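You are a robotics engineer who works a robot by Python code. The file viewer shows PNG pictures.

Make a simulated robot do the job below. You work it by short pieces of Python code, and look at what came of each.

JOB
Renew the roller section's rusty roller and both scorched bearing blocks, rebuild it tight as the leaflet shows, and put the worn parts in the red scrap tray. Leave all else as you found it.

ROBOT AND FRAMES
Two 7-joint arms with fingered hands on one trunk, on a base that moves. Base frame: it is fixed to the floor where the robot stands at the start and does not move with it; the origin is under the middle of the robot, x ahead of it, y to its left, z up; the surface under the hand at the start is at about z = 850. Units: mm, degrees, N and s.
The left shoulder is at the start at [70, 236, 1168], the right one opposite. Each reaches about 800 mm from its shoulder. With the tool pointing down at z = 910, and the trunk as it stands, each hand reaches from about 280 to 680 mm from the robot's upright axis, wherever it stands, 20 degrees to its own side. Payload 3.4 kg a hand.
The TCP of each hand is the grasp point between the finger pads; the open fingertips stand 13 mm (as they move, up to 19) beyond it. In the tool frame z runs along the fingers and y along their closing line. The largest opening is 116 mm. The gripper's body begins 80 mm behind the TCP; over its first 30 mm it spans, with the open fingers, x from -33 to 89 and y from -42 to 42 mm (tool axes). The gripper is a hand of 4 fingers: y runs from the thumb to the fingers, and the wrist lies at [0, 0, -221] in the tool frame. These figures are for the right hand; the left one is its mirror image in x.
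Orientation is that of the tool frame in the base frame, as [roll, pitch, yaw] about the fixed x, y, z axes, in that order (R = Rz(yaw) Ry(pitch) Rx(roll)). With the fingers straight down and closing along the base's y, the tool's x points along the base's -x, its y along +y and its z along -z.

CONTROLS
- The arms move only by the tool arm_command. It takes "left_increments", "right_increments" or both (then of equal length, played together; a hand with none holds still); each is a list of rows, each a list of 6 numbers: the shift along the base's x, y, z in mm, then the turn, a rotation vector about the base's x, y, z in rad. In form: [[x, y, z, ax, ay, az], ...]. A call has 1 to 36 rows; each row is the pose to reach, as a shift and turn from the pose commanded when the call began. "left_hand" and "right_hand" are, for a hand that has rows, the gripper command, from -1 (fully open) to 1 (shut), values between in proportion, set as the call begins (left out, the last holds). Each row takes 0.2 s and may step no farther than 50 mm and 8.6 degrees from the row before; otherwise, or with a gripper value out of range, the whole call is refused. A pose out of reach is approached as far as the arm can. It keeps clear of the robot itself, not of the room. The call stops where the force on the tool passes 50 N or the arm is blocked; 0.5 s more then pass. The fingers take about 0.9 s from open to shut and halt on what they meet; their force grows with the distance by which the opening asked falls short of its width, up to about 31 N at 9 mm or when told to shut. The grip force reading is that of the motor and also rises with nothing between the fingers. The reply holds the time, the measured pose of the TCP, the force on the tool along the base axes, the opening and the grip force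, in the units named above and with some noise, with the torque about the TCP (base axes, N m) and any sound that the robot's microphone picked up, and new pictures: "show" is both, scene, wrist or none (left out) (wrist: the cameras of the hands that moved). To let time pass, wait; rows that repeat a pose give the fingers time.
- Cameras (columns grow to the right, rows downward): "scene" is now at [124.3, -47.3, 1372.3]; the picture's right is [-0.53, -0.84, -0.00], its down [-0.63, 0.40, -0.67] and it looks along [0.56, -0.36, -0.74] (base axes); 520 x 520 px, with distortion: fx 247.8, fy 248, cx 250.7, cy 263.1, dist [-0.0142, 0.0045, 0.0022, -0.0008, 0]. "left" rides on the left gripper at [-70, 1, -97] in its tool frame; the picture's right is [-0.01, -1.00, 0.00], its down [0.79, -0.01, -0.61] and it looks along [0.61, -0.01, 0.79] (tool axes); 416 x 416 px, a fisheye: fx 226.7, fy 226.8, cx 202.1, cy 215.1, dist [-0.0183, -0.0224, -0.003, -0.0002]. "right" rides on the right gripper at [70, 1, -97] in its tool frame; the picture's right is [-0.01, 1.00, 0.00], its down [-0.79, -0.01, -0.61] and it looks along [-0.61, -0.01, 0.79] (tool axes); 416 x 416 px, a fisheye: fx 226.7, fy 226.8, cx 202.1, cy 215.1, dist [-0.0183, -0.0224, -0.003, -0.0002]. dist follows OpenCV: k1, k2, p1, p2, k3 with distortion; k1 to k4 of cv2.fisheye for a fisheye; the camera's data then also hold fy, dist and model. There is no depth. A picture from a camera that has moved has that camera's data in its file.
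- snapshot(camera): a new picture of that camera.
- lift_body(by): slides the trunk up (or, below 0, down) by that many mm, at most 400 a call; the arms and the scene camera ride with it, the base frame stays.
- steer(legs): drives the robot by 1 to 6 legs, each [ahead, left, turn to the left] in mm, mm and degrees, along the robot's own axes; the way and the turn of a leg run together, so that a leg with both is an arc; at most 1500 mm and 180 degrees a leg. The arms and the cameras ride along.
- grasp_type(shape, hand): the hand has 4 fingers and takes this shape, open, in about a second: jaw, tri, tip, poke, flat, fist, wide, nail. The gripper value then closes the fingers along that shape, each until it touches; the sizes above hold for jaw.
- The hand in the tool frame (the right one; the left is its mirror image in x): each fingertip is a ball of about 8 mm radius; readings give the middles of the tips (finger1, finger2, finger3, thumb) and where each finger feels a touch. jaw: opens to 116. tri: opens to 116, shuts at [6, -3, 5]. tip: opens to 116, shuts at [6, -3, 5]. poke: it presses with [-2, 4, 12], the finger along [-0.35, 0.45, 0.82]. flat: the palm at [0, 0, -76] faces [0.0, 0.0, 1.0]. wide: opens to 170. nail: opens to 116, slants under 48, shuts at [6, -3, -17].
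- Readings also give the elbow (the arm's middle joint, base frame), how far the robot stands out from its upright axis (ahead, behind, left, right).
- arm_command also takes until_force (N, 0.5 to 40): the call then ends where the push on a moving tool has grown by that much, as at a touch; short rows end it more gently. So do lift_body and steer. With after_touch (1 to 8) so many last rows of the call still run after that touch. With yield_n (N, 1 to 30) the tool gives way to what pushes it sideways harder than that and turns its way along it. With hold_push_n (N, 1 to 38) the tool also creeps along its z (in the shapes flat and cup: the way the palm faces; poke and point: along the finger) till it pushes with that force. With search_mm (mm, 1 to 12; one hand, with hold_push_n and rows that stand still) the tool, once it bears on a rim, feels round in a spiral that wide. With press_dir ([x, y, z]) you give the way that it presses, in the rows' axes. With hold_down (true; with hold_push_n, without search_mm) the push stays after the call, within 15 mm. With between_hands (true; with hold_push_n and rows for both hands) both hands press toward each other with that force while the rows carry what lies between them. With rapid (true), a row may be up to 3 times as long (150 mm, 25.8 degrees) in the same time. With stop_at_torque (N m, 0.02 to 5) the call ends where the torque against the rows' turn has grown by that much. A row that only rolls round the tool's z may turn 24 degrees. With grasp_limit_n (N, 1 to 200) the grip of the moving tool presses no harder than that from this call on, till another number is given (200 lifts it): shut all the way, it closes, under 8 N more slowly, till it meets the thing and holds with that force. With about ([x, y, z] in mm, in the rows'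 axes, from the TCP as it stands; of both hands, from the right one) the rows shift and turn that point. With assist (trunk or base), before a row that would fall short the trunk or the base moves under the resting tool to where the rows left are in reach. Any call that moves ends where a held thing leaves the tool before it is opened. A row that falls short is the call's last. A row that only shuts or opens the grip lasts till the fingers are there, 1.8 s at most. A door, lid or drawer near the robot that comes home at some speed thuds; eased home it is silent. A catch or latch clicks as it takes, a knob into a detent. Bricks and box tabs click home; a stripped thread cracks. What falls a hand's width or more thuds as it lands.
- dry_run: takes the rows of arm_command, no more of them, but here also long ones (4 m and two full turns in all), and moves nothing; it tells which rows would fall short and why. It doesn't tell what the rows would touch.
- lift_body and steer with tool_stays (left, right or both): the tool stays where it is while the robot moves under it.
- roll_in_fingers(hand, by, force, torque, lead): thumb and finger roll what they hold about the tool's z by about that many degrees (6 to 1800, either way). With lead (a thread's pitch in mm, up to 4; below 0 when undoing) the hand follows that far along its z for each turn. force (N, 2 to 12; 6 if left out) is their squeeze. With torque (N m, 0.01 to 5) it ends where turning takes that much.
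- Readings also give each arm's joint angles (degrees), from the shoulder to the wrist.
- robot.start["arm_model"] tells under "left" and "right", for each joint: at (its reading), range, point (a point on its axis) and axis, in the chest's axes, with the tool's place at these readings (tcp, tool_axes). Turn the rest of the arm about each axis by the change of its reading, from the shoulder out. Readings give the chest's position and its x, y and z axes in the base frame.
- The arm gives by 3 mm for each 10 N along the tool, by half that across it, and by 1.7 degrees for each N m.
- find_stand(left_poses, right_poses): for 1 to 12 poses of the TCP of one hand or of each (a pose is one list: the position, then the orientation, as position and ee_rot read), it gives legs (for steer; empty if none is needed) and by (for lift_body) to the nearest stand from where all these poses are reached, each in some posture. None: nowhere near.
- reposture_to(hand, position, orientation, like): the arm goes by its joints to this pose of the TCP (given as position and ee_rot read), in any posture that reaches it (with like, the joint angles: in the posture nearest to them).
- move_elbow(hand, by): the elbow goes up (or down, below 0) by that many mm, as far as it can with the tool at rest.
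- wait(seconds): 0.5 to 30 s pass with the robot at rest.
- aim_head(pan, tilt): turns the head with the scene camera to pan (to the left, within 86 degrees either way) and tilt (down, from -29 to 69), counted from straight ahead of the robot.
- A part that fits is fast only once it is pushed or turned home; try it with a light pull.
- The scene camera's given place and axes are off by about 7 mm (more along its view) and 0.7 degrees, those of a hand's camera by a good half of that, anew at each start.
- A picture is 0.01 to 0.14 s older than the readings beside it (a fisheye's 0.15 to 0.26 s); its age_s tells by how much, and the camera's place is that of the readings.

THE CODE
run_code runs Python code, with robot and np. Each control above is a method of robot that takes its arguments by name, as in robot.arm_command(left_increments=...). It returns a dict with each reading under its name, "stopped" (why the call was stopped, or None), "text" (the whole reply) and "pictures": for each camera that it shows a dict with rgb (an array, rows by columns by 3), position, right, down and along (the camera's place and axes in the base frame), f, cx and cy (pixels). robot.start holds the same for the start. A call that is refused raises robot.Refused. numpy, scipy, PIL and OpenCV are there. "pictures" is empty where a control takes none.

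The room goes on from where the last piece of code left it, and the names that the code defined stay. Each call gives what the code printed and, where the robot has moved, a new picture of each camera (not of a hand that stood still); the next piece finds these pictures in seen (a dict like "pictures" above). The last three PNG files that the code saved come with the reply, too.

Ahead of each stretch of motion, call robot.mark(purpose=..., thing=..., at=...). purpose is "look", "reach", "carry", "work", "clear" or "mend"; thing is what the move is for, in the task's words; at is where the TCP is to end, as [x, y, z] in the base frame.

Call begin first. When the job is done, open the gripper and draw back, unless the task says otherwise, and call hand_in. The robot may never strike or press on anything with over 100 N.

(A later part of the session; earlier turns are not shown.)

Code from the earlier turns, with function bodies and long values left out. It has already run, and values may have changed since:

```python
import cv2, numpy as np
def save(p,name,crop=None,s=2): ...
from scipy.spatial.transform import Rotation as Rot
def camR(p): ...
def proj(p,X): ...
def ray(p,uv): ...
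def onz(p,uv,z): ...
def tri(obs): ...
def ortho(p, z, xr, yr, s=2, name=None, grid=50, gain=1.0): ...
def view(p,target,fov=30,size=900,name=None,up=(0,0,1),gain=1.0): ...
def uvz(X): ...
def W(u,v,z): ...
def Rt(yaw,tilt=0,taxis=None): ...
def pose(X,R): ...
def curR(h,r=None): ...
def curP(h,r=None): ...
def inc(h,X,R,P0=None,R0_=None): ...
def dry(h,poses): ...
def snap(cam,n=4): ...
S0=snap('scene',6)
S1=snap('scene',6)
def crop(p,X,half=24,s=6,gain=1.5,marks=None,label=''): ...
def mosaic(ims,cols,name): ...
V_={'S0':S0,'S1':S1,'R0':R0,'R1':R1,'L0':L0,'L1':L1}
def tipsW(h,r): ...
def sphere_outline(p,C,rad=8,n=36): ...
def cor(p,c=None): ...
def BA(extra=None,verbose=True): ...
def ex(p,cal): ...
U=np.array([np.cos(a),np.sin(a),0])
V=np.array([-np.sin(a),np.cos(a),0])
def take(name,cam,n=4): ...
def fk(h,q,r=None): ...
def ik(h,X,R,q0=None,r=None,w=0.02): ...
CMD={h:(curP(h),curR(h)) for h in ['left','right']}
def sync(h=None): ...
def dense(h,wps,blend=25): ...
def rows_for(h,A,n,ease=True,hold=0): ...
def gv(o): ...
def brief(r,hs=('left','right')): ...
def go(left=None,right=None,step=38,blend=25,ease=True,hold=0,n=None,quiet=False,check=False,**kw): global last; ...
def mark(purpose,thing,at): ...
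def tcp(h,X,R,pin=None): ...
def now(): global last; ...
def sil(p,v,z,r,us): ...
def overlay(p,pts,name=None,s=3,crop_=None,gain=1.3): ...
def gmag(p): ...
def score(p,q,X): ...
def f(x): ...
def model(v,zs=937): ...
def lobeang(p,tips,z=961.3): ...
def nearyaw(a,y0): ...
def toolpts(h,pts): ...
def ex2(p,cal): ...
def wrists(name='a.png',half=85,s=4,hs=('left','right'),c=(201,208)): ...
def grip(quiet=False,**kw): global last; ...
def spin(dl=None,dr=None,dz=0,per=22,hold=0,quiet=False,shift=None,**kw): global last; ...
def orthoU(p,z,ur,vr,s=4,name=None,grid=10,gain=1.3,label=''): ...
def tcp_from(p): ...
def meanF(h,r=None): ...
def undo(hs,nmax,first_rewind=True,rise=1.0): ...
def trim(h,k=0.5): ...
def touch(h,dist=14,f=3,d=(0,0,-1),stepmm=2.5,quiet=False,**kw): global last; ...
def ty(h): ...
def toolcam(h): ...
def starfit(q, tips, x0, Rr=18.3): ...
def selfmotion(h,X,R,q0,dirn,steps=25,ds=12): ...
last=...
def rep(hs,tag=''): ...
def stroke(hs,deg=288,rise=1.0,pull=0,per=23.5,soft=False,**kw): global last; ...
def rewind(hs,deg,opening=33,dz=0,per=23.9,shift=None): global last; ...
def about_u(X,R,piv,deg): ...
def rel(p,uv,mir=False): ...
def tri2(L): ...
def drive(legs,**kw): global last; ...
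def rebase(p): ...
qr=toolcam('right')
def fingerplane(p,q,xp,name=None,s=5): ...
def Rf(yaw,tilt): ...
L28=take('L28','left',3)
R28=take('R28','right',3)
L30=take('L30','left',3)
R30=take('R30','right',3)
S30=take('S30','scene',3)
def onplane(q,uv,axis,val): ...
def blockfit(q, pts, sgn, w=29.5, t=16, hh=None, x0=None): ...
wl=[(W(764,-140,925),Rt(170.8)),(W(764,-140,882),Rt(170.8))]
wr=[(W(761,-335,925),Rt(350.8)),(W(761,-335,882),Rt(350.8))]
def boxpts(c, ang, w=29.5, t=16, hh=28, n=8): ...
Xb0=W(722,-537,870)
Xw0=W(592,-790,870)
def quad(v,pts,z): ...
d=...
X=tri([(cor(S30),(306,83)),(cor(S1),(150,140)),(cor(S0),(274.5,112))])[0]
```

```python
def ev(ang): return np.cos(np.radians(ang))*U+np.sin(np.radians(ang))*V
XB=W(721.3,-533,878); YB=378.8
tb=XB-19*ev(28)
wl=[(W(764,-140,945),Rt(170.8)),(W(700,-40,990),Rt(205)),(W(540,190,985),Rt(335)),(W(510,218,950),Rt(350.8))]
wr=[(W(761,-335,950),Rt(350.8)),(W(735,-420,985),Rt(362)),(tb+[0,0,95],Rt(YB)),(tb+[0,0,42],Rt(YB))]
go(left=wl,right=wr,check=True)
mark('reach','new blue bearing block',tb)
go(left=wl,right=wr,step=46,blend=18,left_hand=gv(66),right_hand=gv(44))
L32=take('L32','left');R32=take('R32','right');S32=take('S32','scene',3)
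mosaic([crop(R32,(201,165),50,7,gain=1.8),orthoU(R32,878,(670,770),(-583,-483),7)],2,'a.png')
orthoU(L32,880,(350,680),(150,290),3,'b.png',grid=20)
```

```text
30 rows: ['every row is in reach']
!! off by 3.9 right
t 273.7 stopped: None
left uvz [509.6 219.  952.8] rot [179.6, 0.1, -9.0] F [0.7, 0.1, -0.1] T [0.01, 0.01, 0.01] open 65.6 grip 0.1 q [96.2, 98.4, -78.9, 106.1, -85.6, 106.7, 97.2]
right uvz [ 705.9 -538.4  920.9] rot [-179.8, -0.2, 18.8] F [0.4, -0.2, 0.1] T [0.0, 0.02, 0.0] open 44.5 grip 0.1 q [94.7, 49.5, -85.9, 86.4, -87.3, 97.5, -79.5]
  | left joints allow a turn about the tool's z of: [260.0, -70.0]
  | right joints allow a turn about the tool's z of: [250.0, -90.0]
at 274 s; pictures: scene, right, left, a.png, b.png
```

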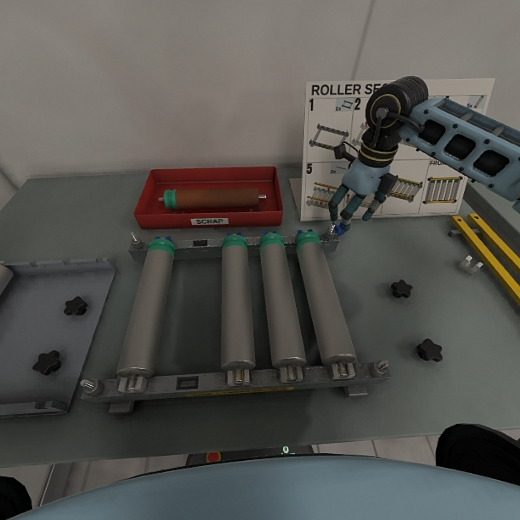

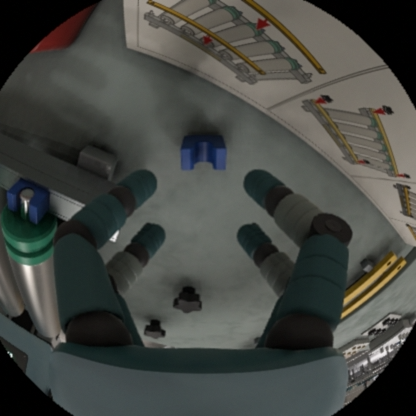

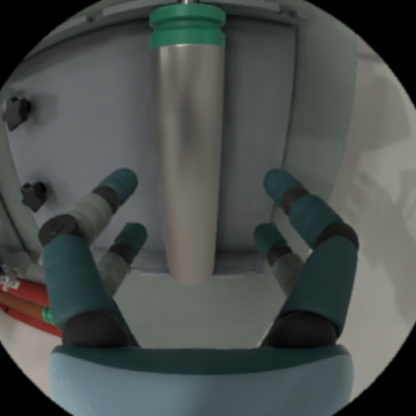

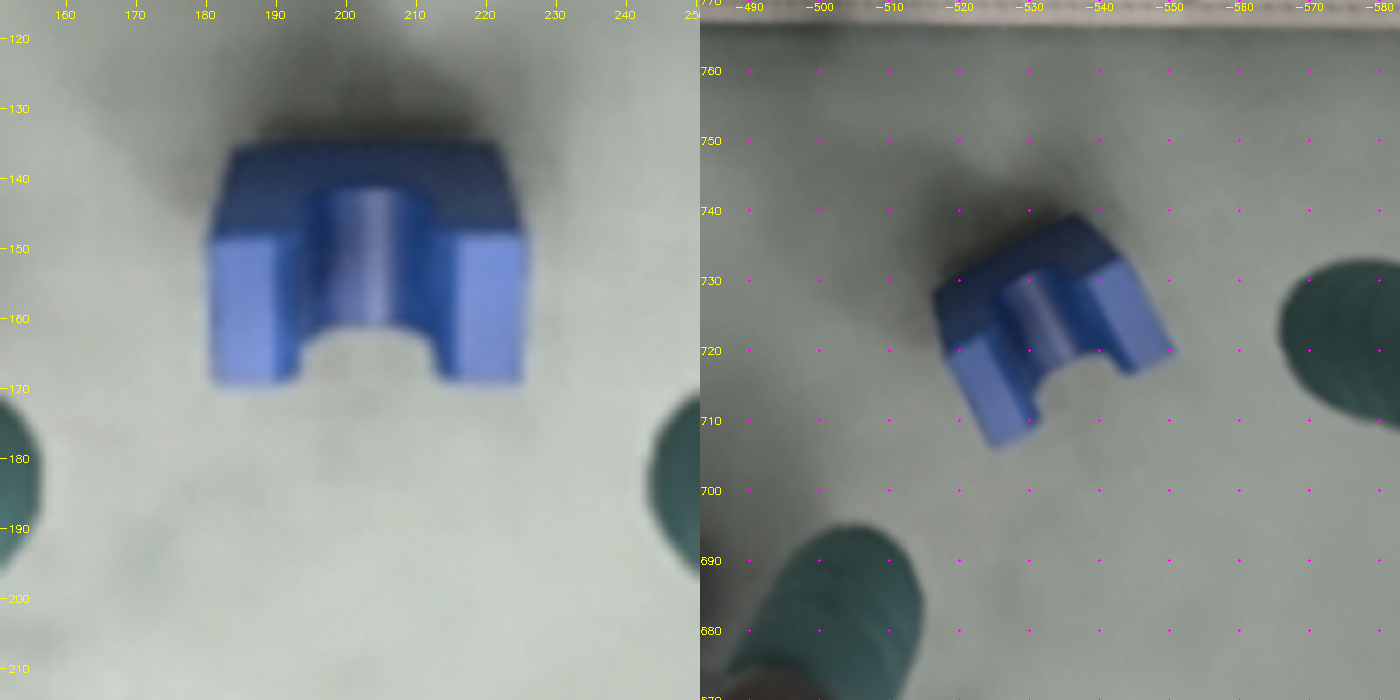

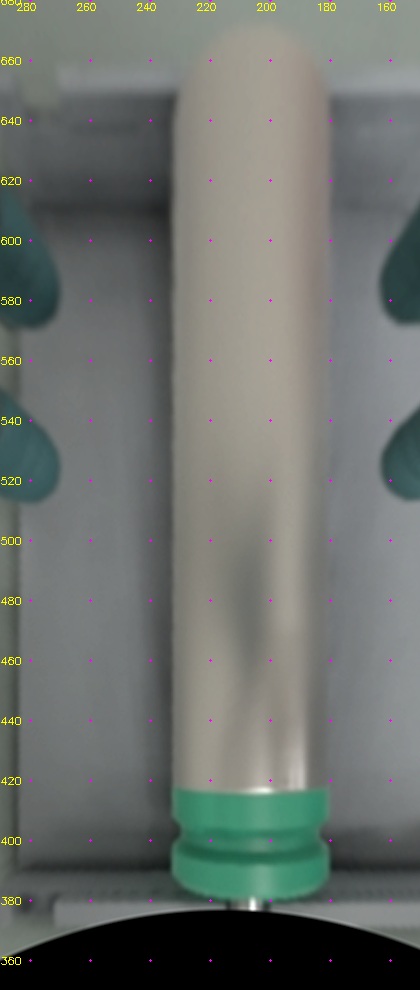

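```python
print(blockfit(qr,{'ntl':(180,148),'ntr':(226,147.7),'ftl':(180.7,169.8),'ftr':(225.3,169.3),'nbl':(184,135.5),'nbr':(221.3,134.7)},1,w=29.2,x0=[19,0,42]))
print(rebase(R32))
XB=W(719.55,-534.4,878.3); YB=379.4; tb=XB-19*ev(28.6)
go(right=[(tb,Rt(YB))],n=4,hold=1)
R33=take('R33','right',3)
grip(right_hand=gv(16),grasp_limit_n=16); print(last['right_fingertips'])
R34=take('R34','right',3)
mosaic([crop(p,(201,180),50,7,gain=1.8) for p in (R33,R34)],2,'a.png')
```

```text
(array([17. ,  1.2, 42. ,  0.4, -2.7, -0.5, 32.3, 29.2]), array([ 0.1, -0.3, -0.3, -0.5,  0.6,  0.4, -0.4,  0.5, -0.3, -0.3,  0.3,
        0.1]))
[ 704.2 -541.2  920.8]
!! off by 4.0 right
t 275.0 stopped: None
right uvz [ 704.8 -540.1  877.9] rot [-179.9, -0.1, 19.2] F [-0.5, -0.6, 0.0] T [-0.01, -0.01, -0.01] open 44.5 grip 0.1 q [90.5, 50.5, -87.4, 87.6, -89.8, 92.7, -79.9]
  | right joints allow a turn about the tool's z of: [250.0, -90.0]
t 276.2 stopped: None
right uvz [ 704.8 -540.   877.9] rot [-179.9, -0.2, 19.2] F [0.3, 0.5, -1.3] T [0.01, 0.02, 0.02] open 23.3 grip 16.8 q [90.5, 50.5, -87.4, 87.7, -89.8, 92.7, -79.9]
  | left_mean force: [0.14, -0.25, 0.07]
  | right_mean force: [0.05, -0.04, 0.04]
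  | right_touch: [[18.8, 15.8, 4.0], -, -, [18.6, -14.5, 4.1]]
  | right joints allow a turn about the tool's z of: [250.0, -90.0]
[[18.5, 20.9, 3.8], [-19.2, 5.7, 0.0], [-19.0, -4.9, -1.1], [18.8, -18.5, 3.7]]
at 276 s; pictures: scene, right, a.png
```

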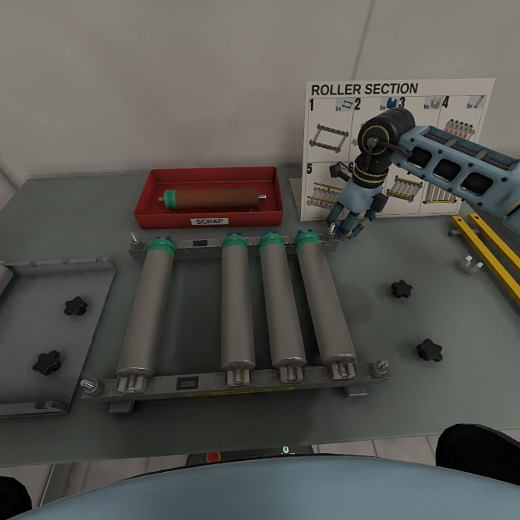

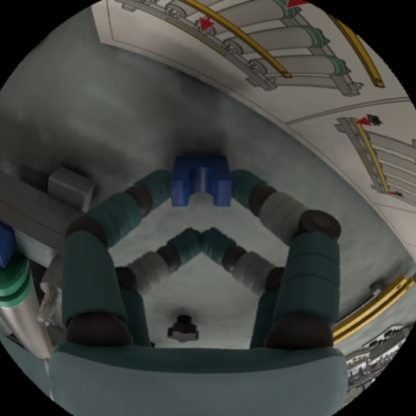

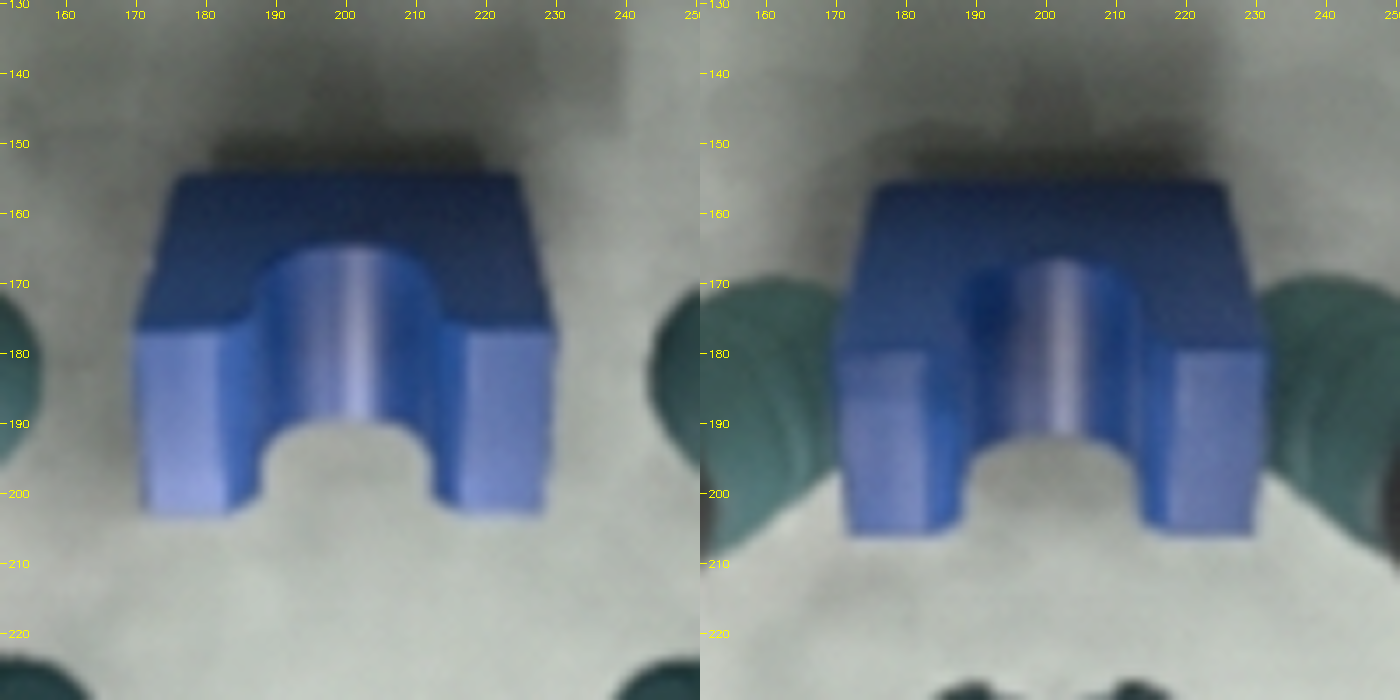

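```python
BF=blockfit(qr,{'ntl':(170.3,179.7),'ntr':(231.5,179.5),'ftl':(171.5,206.3),'ftr':(229.8,206),'nbl':(175.5,155.7),'nbr':(225.5,155.3)},1,w=29.2); print(BF)
X0=CMD['right'][0]
wr=[(X0+[0,0,60],Rt(YB)),(X0+W(-5,25,105),Rt(375)),(W(645,-260,988),Rt(353)),(W(639.5,-205.8,985),Rt(350.8)),(W(639.5,-205.8,972),Rt(350.8))]
mark('carry','new blue bearing block',W(639.5,-205.8,922))
go(right=wr,step=38,blend=14,hold=1)
R35=take('R35','right')
mosaic([crop(R35,(201,165),50,7,gain=1.6),orthoU(R35,907,(610,710),(-256,-156),7)],2,'a.png')
print(uvz(tcp_from(R35)[0]),tcp_from(R35)[1].as_euler('xyz',degrees=True))
```

```text
(array([17.1,  0.1, -0.8,  0.9,  1.3,  0.4, 28.1, 29.2]), array([-0.3, -0.2,  0.1, -0.2,  0.9,  0.2, -0.6,  0.3, -0.2, -0.2,  0.2,
        0.1]))
!! off by 4.1 right
t 279.7 stopped: None
right uvz [ 639.8 -201.9  970.8] rot [180.0, -0.4, -9.2] F [0.3, -0.7, -0.6] T [-0.01, -0.03, 0.01] open 23.3 grip 15.9 q [102.5, -1.9, -84.8, 66.1, -80.9, 99.0, -19.3]
  | right_touch: [[18.4, 15.8, 4.0], -, -, [18.7, -13.9, 4.4]]
  | right joints allow a turn about the tool's z of: [190.0, -150.0]
[ 638.1 -202.9  971.5] [179.9085219   -0.3958089   -9.14521703]
at 280 s; pictures: scene, right, a.png
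```

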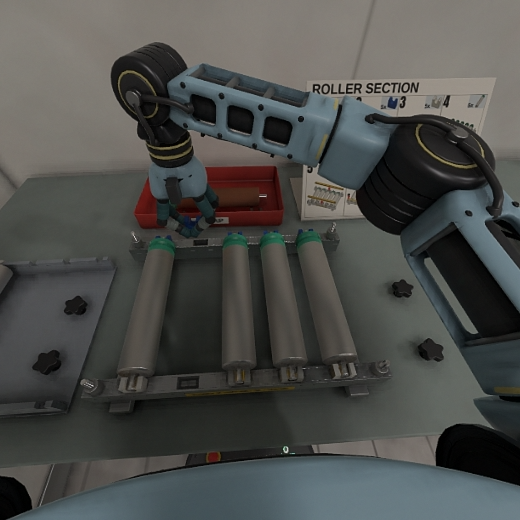

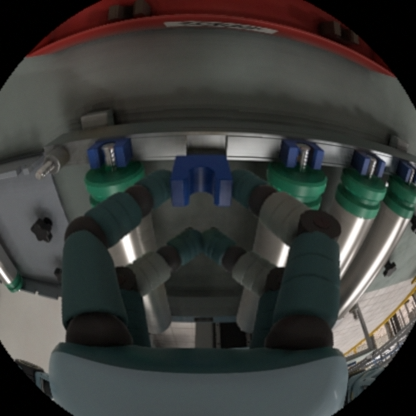

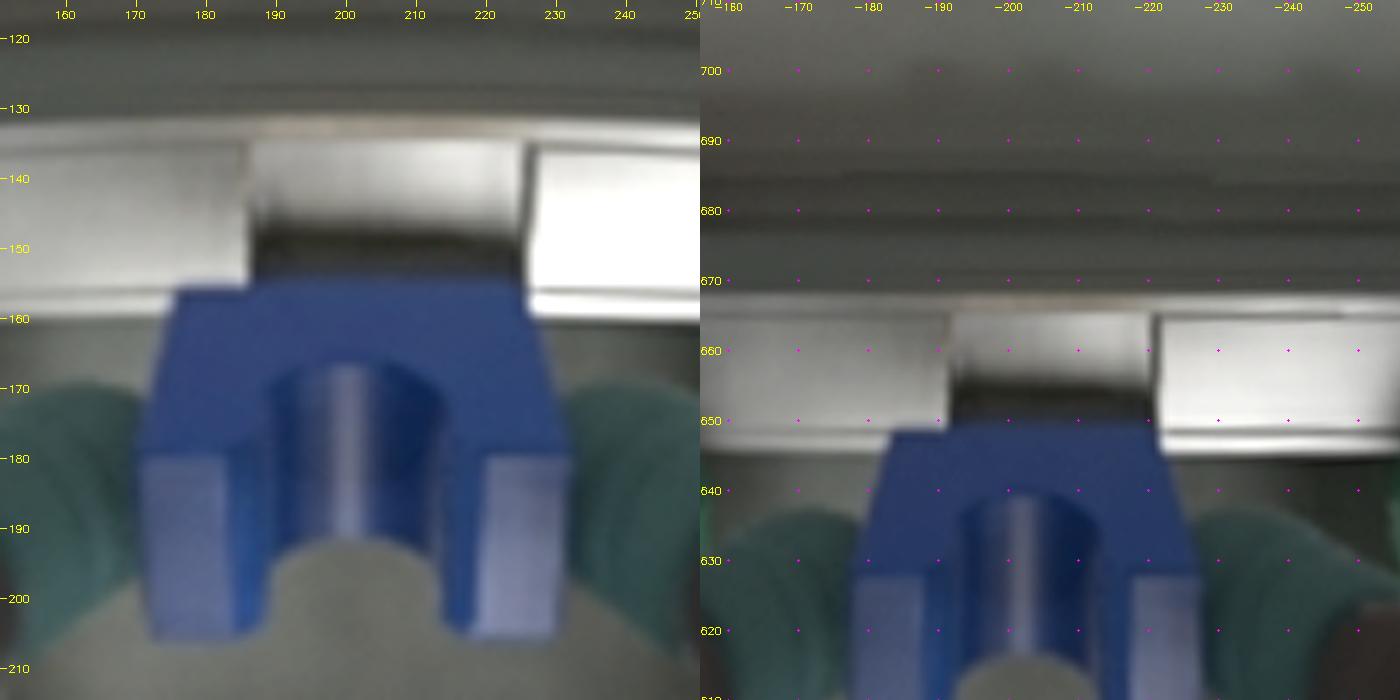

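```python
def inhand_bottom(BF): x=BF[0]; return x[:3]+Rot.from_rotvec(np.radians(x[3:6])).apply([0,0,28.])
def shift(h,d,n=3,hold=1,R=None,**kw):
    return go(**{h:[(CMD[h][0]+np.array(d,float),R or CMD[h][1])]},n=n,hold=hold,**kw)
Xt,Rt_=tcp_from(R35); b=Xt+Rt_.apply(inhand_bottom(BF)); d=W(656.8,-206.4,909.5)-b; print(uvz(b),uvz(d))
shift('right',d,n=4,hold=2)
R36=take('R36','right')
mosaic([crop(R36,(201,165),40,8,gain=1.6),orthoU(R36,907,(620,700),(-246,-166),8)],2,'a.png')
Xt,Rt_=tcp_from(R36); print(uvz(Xt),uvz(Xt+Rt_.apply(inhand_bottom(BF))))
```

```text
[ 656.  -202.5  944.5] [  0.8  -3.9 -35. ]
!! off by 5.3 right
t 281.1 stopped: None
right uvz [ 642.9 -205.1  937.3] rot [180.0, -0.4, -9.2] F [-0.2, -0.4, 0.6] T [0.0, 0.05, 0.01] open 23.3 grip 16.0 q [99.1, -0.1, -87.1, 69.5, -82.9, 95.6, -18.5]
  | left_mean force: [0.57, 0.3, -0.04]
  | right_mean force: [0.13, 0.28, -0.58]
  | right_touch: [[19.1, 15.5, 3.9], -, -, [18.3, -13.8, 3.8]]
  | right joints allow a turn about the tool's z of: [190.0, -150.0]
[ 638.8 -207.6  937.1] [ 656.8 -207.3  910.1]
at 281 s; pictures: scene, right, a.png
```

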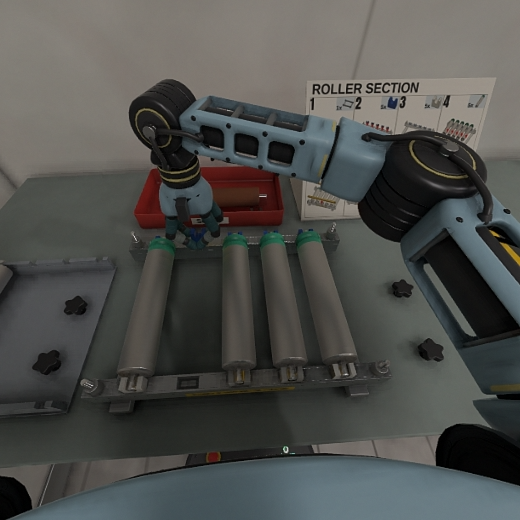

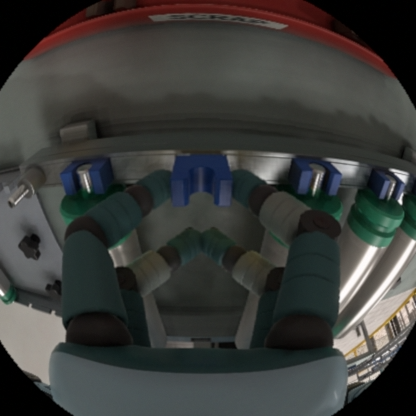

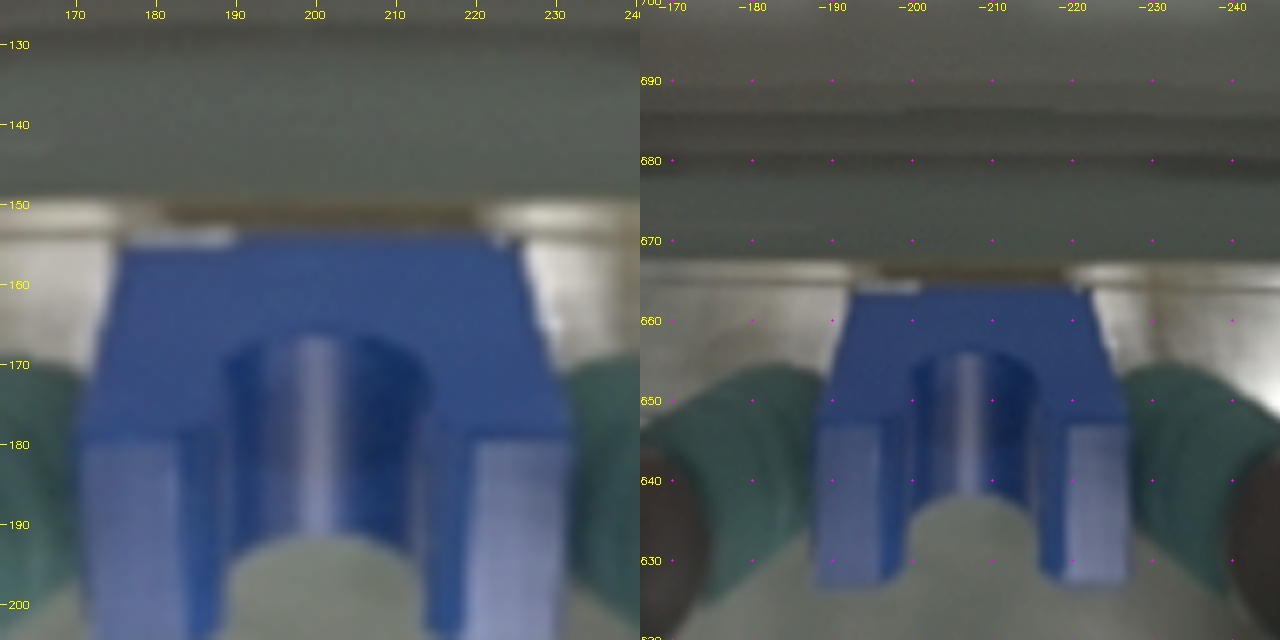

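```python
mark('work','new blue bearing block',W(639,-206,921))
touch('right',20,4,d=W(-.03,0,-1),stepmm=2)
R37=take('R37','right')
mosaic([crop(R37,(201,175),45,7,gain=1.6),crop(L28,(201,175),45,7,gain=2.2)],2,'a.png')
print(uvz(tcp_from(R37)[0]))
```

```text
t 282.6 stopped: stopped in row 5 (right hand): the force on the tool changed by as much as was asked; the commanded pose now lies on the row's line, as far along as the tool got
right uvz [ 640.6 -205.4  930.3] rot [180.0, -0.4, -9.2] F [-0.8, 0.2, -0.8] T [0.03, 0.04, -0.01] open 23.3 grip 15.8 q [98.7, 0.0, -87.4, 69.7, -83.2, 95.2, -18.5]
  | right_touch: [[19.0, 15.4, 4.7], -, -, [18.7, -14.8, 3.5]]
  | right joints allow a turn about the tool's z of: [190.0, -150.0]
  | stopped in row 5 (right hand): the force on the tool changed by as much as was asked; the commanded pose now lies on the row's line, as far along as the tool got
[ 641.  -206.3  933.6]
at 283 s; pictures: scene, right, a.png
```

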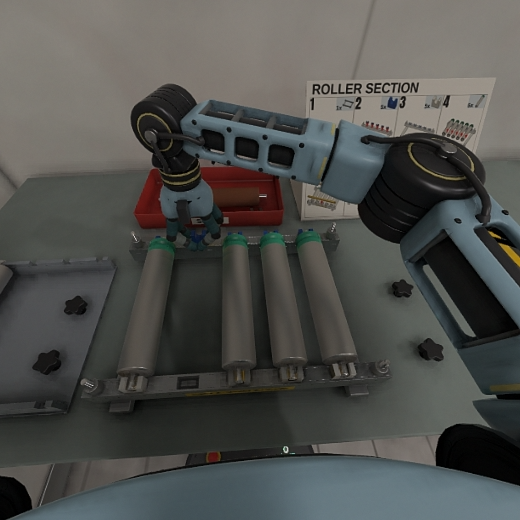

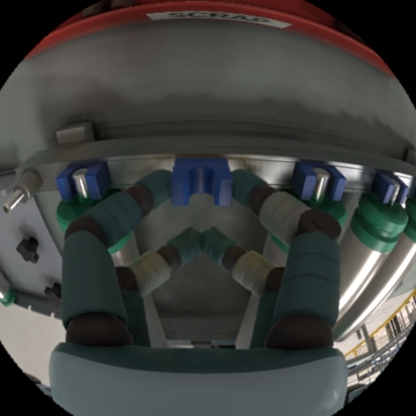

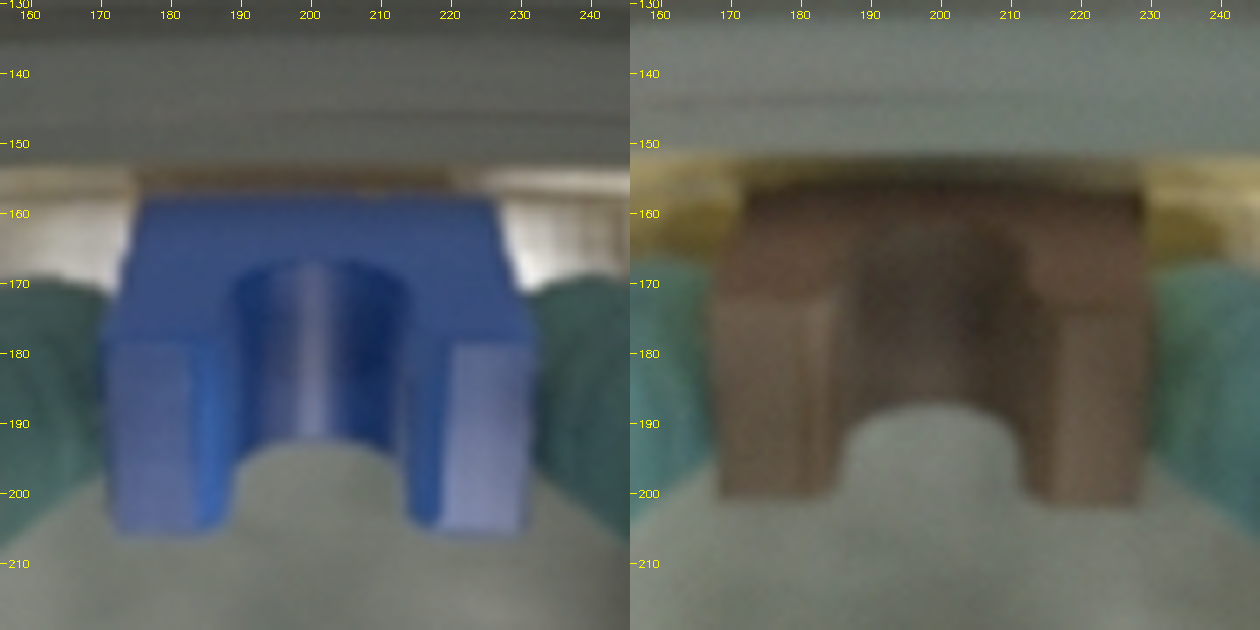

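```python
mark('mend','new blue bearing block',W(639.5,-206,921))
rows=[[float(t) for t in W(.8,0,1.5)]+[0,0,0]]
rows+=[[float(t) for t in W(.8,0,-z)]+[0,0,0] for z in np.arange(0,18,1.5)]
last=robot.arm_command(right_increments=rows,until_force=5); brief(last,['right'])
R37=take('R37','right')
mosaic([crop(R37,(201,175),45,7,gain=1.6),crop(R28,(201,175),45,7,gain=2.2)],2,'a.png')
print(uvz(tcp_from(R37)[0]))
```

```text
t 285.4 stopped: stopped in row 11 (right hand): the force on the tool changed by as much as was asked; the commanded pose now lies on the row's line, as far along as the tool got
right uvz [ 642.7 -205.7  920.9] rot [179.9, -0.2, -9.2] F [-0.3, 0.7, 1.8] T [-0.01, -0.02, 0.03] open 23.3 grip 16.4 q [97.7, 0.2, -88.1, 70.2, -83.8, 94.3, -18.2]
  | right_touch: [[18.4, 14.1, 4.1], -, -, [19.5, -14.7, 4.3]]
  | right joints allow a turn about the tool's z of: [190.0, -150.0]
  | stopped in row 11 (right hand): the force on the tool changed by as much as was asked; the commanded pose now lies on the row's line, as far along as the tool got
[ 638.7 -207.4  922. ]
at 285 s; pictures: scene, right, a.png
```

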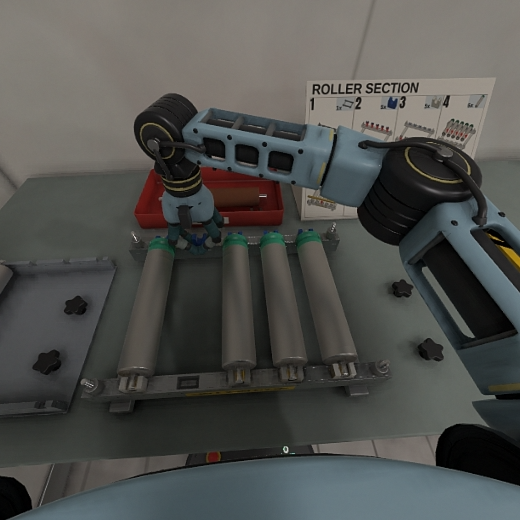

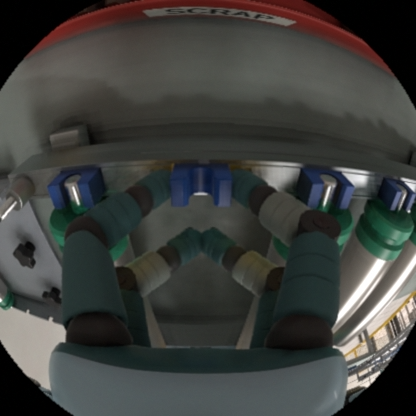

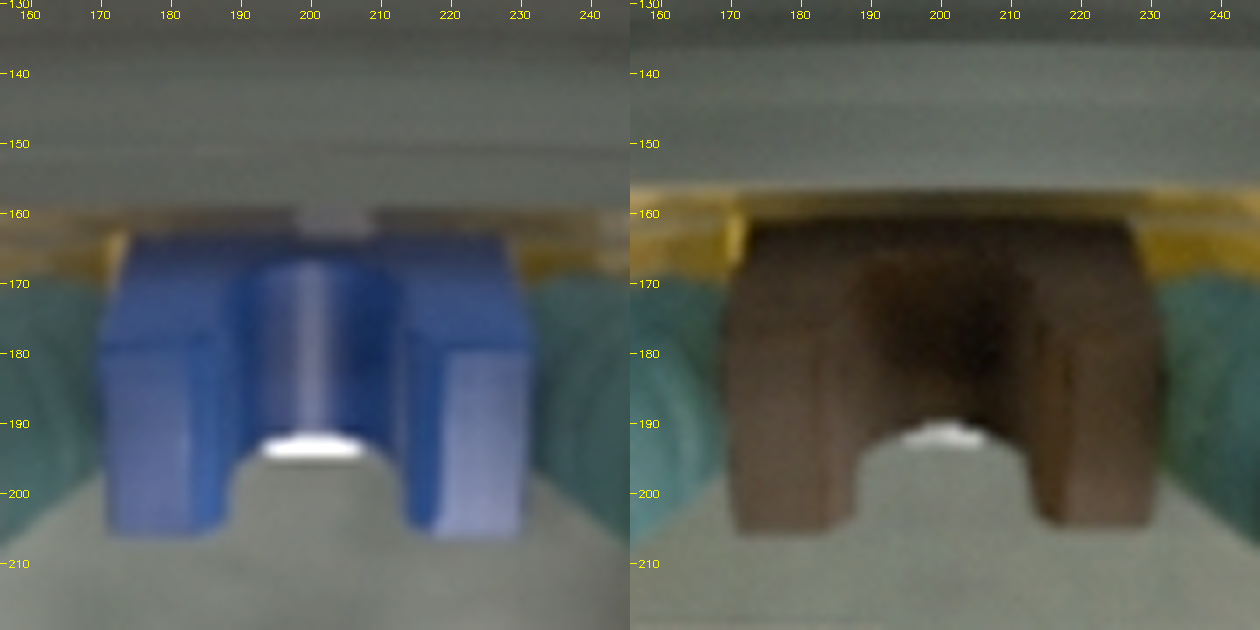

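```python
CMD['right']=(W(640.3,-206.5,921.5),Rt(350.8))
mark('clear','new blue bearing block',W(640,-206,980))
go(right=[CMD['right']],n=2,right_hand=gv(44),quiet=True)
R38=take('R38','right',2)
XW=W(589.9,-784.7,878.3); YW=294.; tw=XW-19*ev(-56.8)
wr=[(W(640,-206.5,985),Rt(350.8)),(W(610,-520,995),Rt(325)),(tw+[0,0,95],Rt(YW)),(tw+[0,0,42],Rt(YW))]
go(right=wr,check=True)
mark('reach','new white bearing block',tw)
go(right=wr,step=46,blend=18,hold=1)
R39=take('R39','right');S39=take('S39','scene',3)
mosaic([crop(R39,(201,165),50,7,gain=1.2),orthoU(R39,878,(540,640),(-835,-735),7,gain=1.1)],2,'a.png')
save(np.clip(S39['rgb']*1.8,0,255).astype(np.uint8),'b.png',(120,220,260,280),8)
```

```text
20 rows: ['every row is in reach']
!! off by 3.8 right
t 290.7 stopped: None
right uvz [ 581.6 -770.6  917.7] rot [180.0, 0.0, -65.7] F [-0.2, -0.9, 0.2] T [0.0, 0.0, -0.01] open 45.0 grip 0.1 q [94.0, 89.8, -83.1, 98.0, -88.4, 100.7, -23.6]
  | right joints allow a turn about the tool's z of: [190.0, -140.0]
at 291 s; pictures: scene, right, a.png, b.png
```

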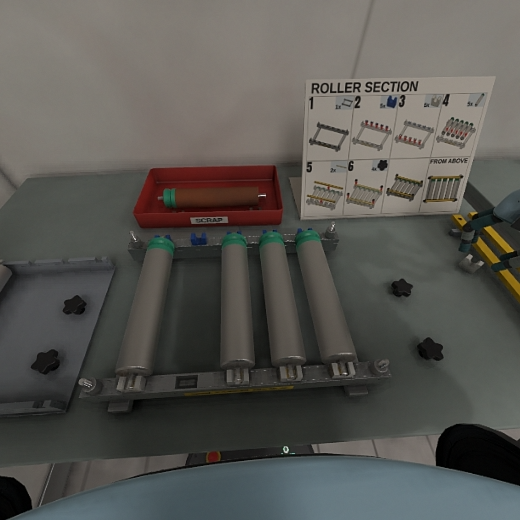

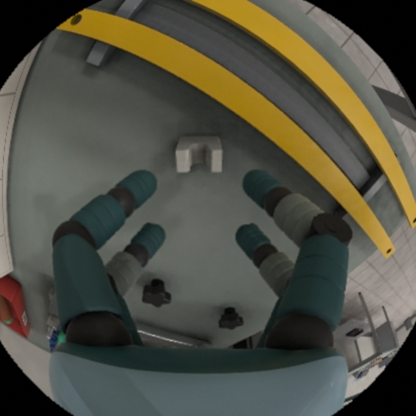

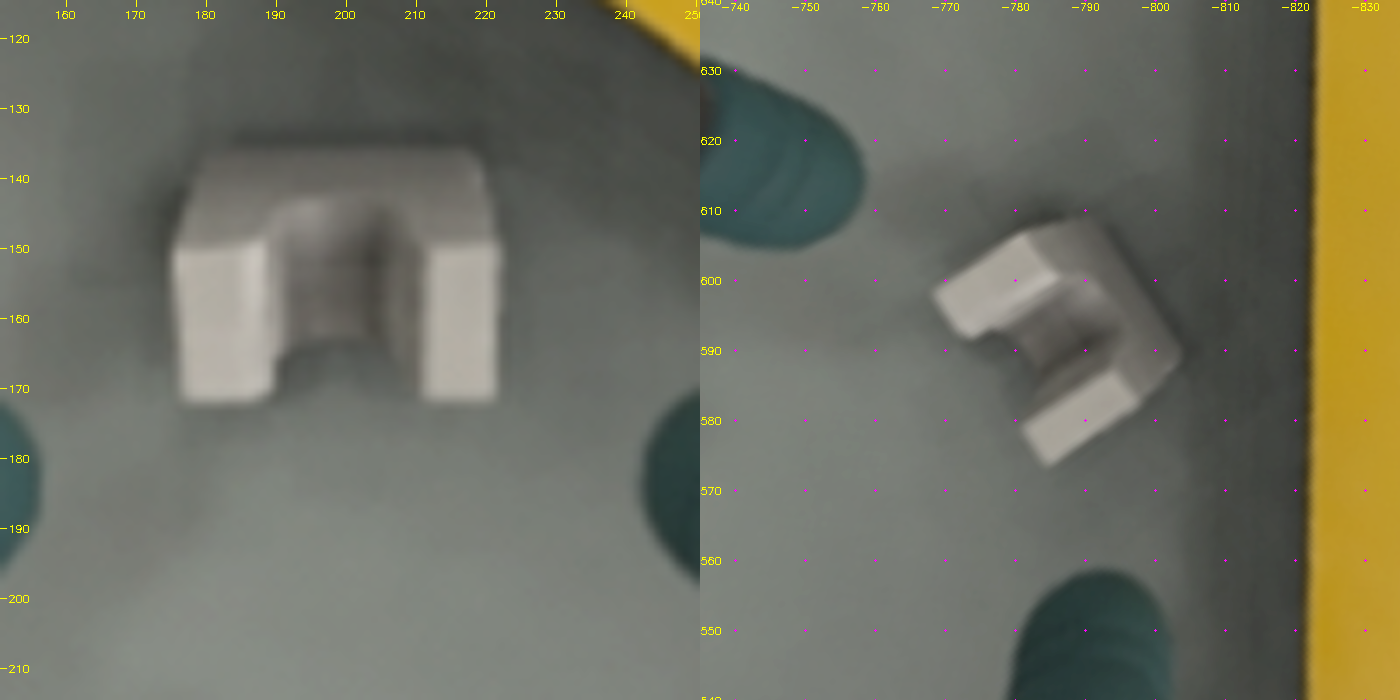

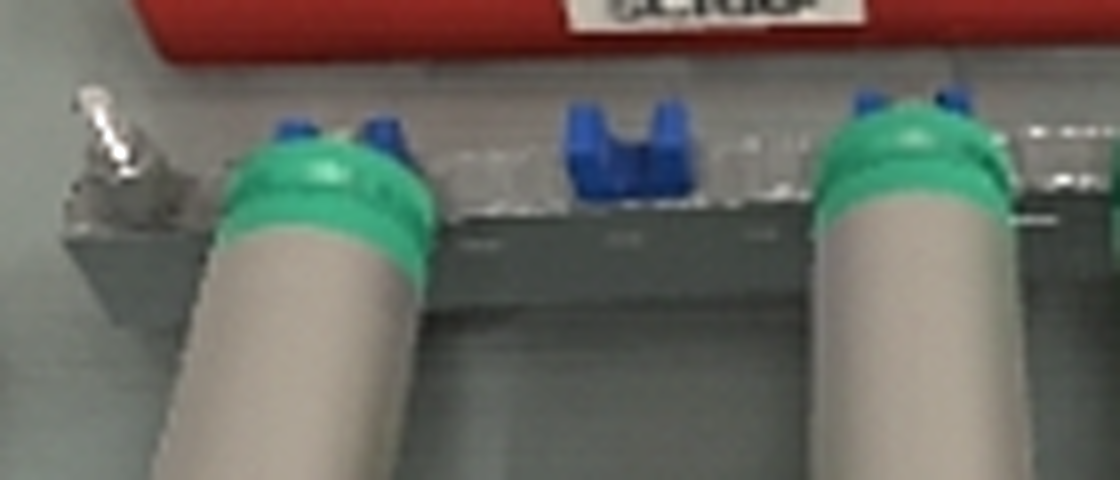

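```python
print(rebase(R39))
XW=W(590.4,-783.1,878.3); YW=294.8; tw=XW-18.5*ev(-55.9)
go(right=[(tw,Rt(YW))],n=4,hold=1,quiet=True)
grip(right_hand=gv(16),grasp_limit_n=18); print(last['right_fingertips'])
R40=take('R40','right',3)
X0=CMD['right'][0]
wr=[(X0+[0,0,70],Rt(YW)),(W(520,-620,990),Rt(310)),(W(410,-330,992),Rt(345)),(W(369.5,-215,988),Rt(350.8)),(W(369.5,-205.7,974),Rt(350.8))]
go(right=wr,check=True)
mosaic([crop(R40,(201,180),45,7,gain=1.3)],1,'a.png')
```

```text
[ 580.1 -770.5  919.2]
t 293.1 stopped: None
right uvz [ 580.7 -767.7  878.1] rot [179.9, 0.1, -65.3] F [0.5, 0.9, -0.3] T [0.0, -0.02, 0.01] open 23.6 grip 17.8 q [89.7, 90.9, -85.8, 99.9, -89.3, 93.9, -23.5]
  | left_mean force: [0.35, -0.13, 0.12]
  | right_mean force: [0.07, 0.0, -0.08]
  | right_touch: [[18.9, 14.7, 3.7], -, -, [19.4, -15.7, 4.0]]
  | right joints allow a turn about the tool's z of: [190.0, -140.0]
[[19.6, 19.8, 5.0], [-18.6, 6.8, -1.1], [-18.7, -5.0, -1.4], [18.9, -20.2, 3.4]]
20 rows: ['every row is in reach']
at 293 s; pictures: scene, right, a.png
```

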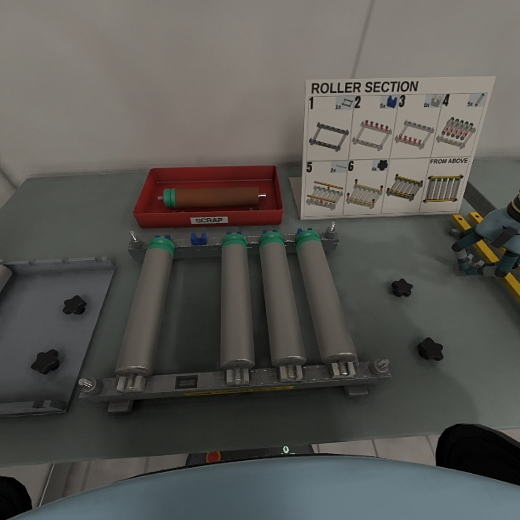

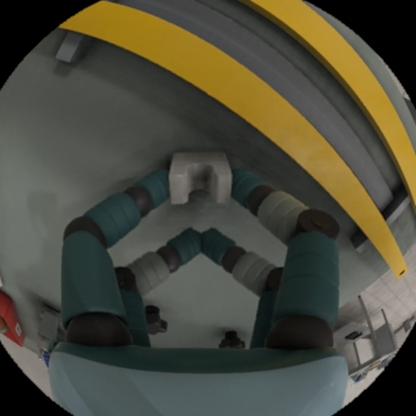

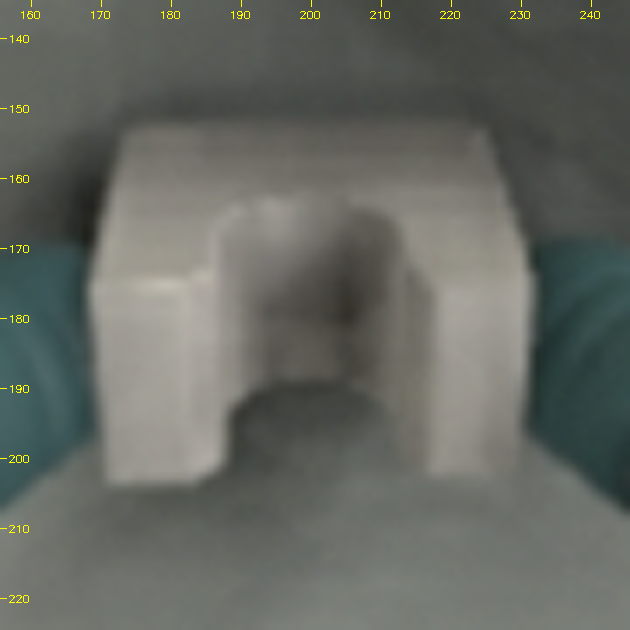

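```python
mark('carry','new white bearing block',W(368.7,-205.7,921))
go(right=wr,step=40,blend=14,hold=1)
R41=take('R41','right')
mosaic([crop(R41,(201,165),50,7,gain=1.6),orthoU(R41,907,(340,440),(-256,-156),7,gain=1.8)],2,'a.png')
print(uvz(tcp_from(R41)[0]),tcp_from(R41)[1].as_euler('xyz',degrees=True))
```

```text
!! off by 4.7 right
t 297.5 stopped: None
right uvz [ 369.6 -201.2  975.3] rot [179.9, -0.3, -9.1] F [0.0, -0.1, -0.2] T [-0.02, 0.0, -0.03] open 23.3 grip 18.0 q [115.1, -0.7, -80.4, 115.1, -63.7, 87.4, 28.6]
  | right_touch: [[19.2, 15.5, 3.7], -, -, [19.2, -14.7, 4.1]]
  | right joints allow a turn about the tool's z of: [130.0, -130.0]
[ 369.1 -204.2  975.7] [179.83033052  -0.23734043  -9.15687278]
at 297 s; pictures: scene, right, a.png
```

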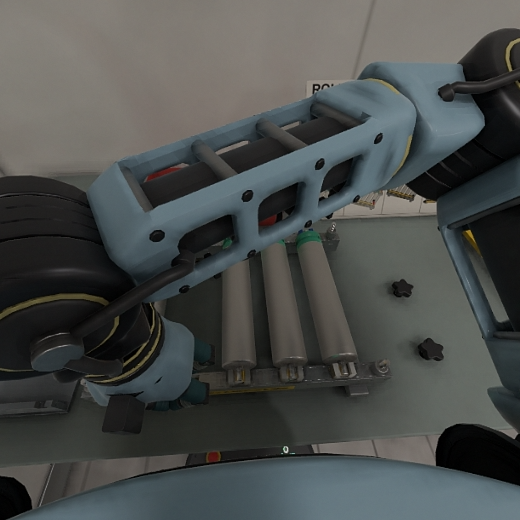

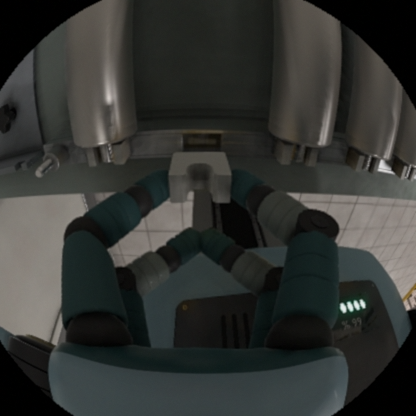

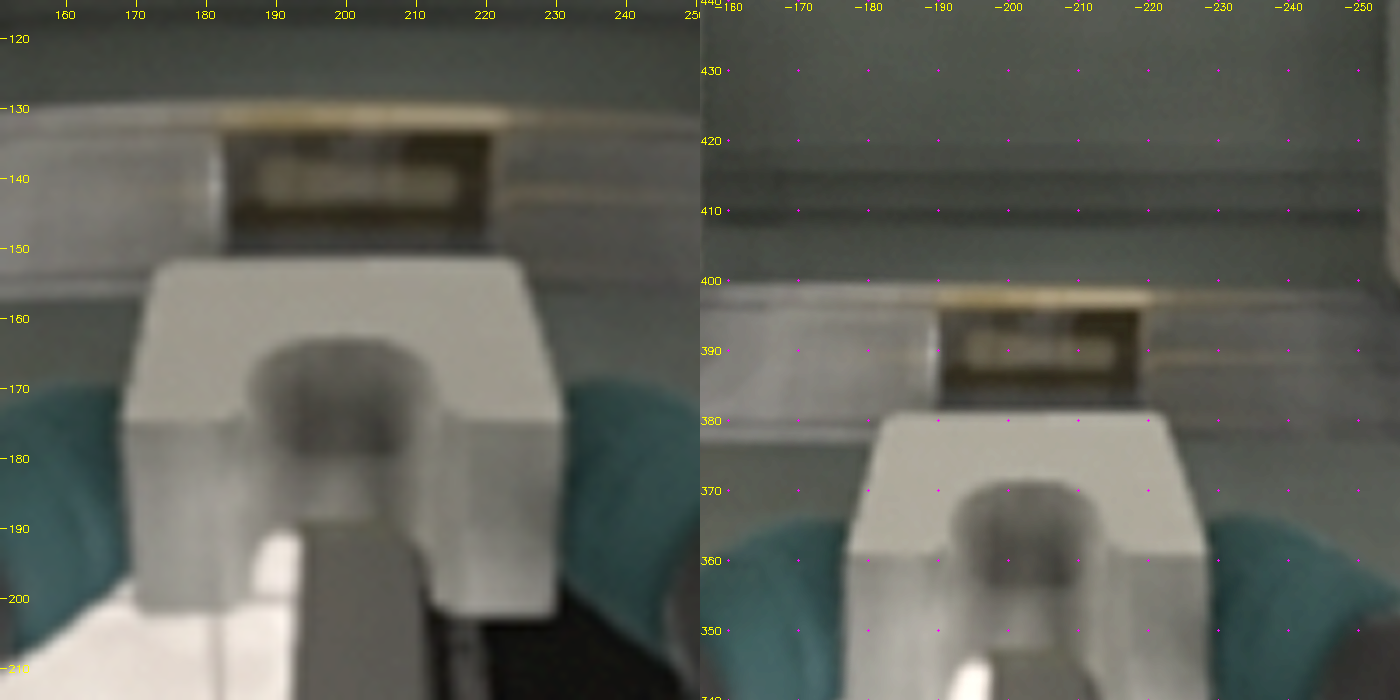

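```python
BF=blockfit(qr,{'ntl':(168,174.7),'ntr':(231,174.5),'ftl':(169.3,202),'ftr':(229.7,202.7),'nbl':(173.3,151.7),'nbr':(224.7,151.3)},1,w=29.2,hh=28); print(BF)
Xt,Rt_=tcp_from(R41); b=Xt+Rt_.apply(inhand_bottom(BF)); d=W(388.2,-204.4,909.5)-b; print(uvz(b),uvz(d))
shift('right',d,n=4,hold=2)
R42=take('R42','right')
mosaic([crop(R42,(201,165),40,8,gain=1.6),orthoU(R42,907,(350,430),(-246,-166),8,gain=1.8)],2,'a.png')
Xt,Rt_=tcp_from(R42); print(uvz(Xt),uvz(Xt+Rt_.apply(inhand_bottom(BF))))
```

```text
(array([20.7, -0.5, -2.6,  1.3,  0.6,  0.7, 28. , 29.2]), array([-0.3, -0.4,  0.3, -0.2,  0.8,  0.8, -1. , -0. , -0. , -0.3,  0.2,
        0.1]))
[ 390.2 -203.1  950.4] [ -2.   -1.3 -40.9]
t 298.7 stopped: None
right uvz [ 368.5 -205.6  933.3] rot [-180.0, -0.3, -9.1] F [-0.4, 0.1, 0.7] T [0.04, -0.01, -0.01] open 22.0 grip 18.3 q [112.4, -0.9, -85.9, 118.9, -68.8, 82.5, 30.5]
  | left_mean force: [0.05, -0.07, 0.2]
  | right_mean force: [0.13, 0.18, -0.65]
  | right_touch: [[18.5, 15.6, 3.7], -, -, [18.7, -15.3, 4.0]]
  | right joints allow a turn about the tool's z of: [130.0, -130.0]
[ 367.2 -207.4  933.1] [ 388.3 -206.2  907.7]
at 299 s; pictures: scene, right, a.png
```

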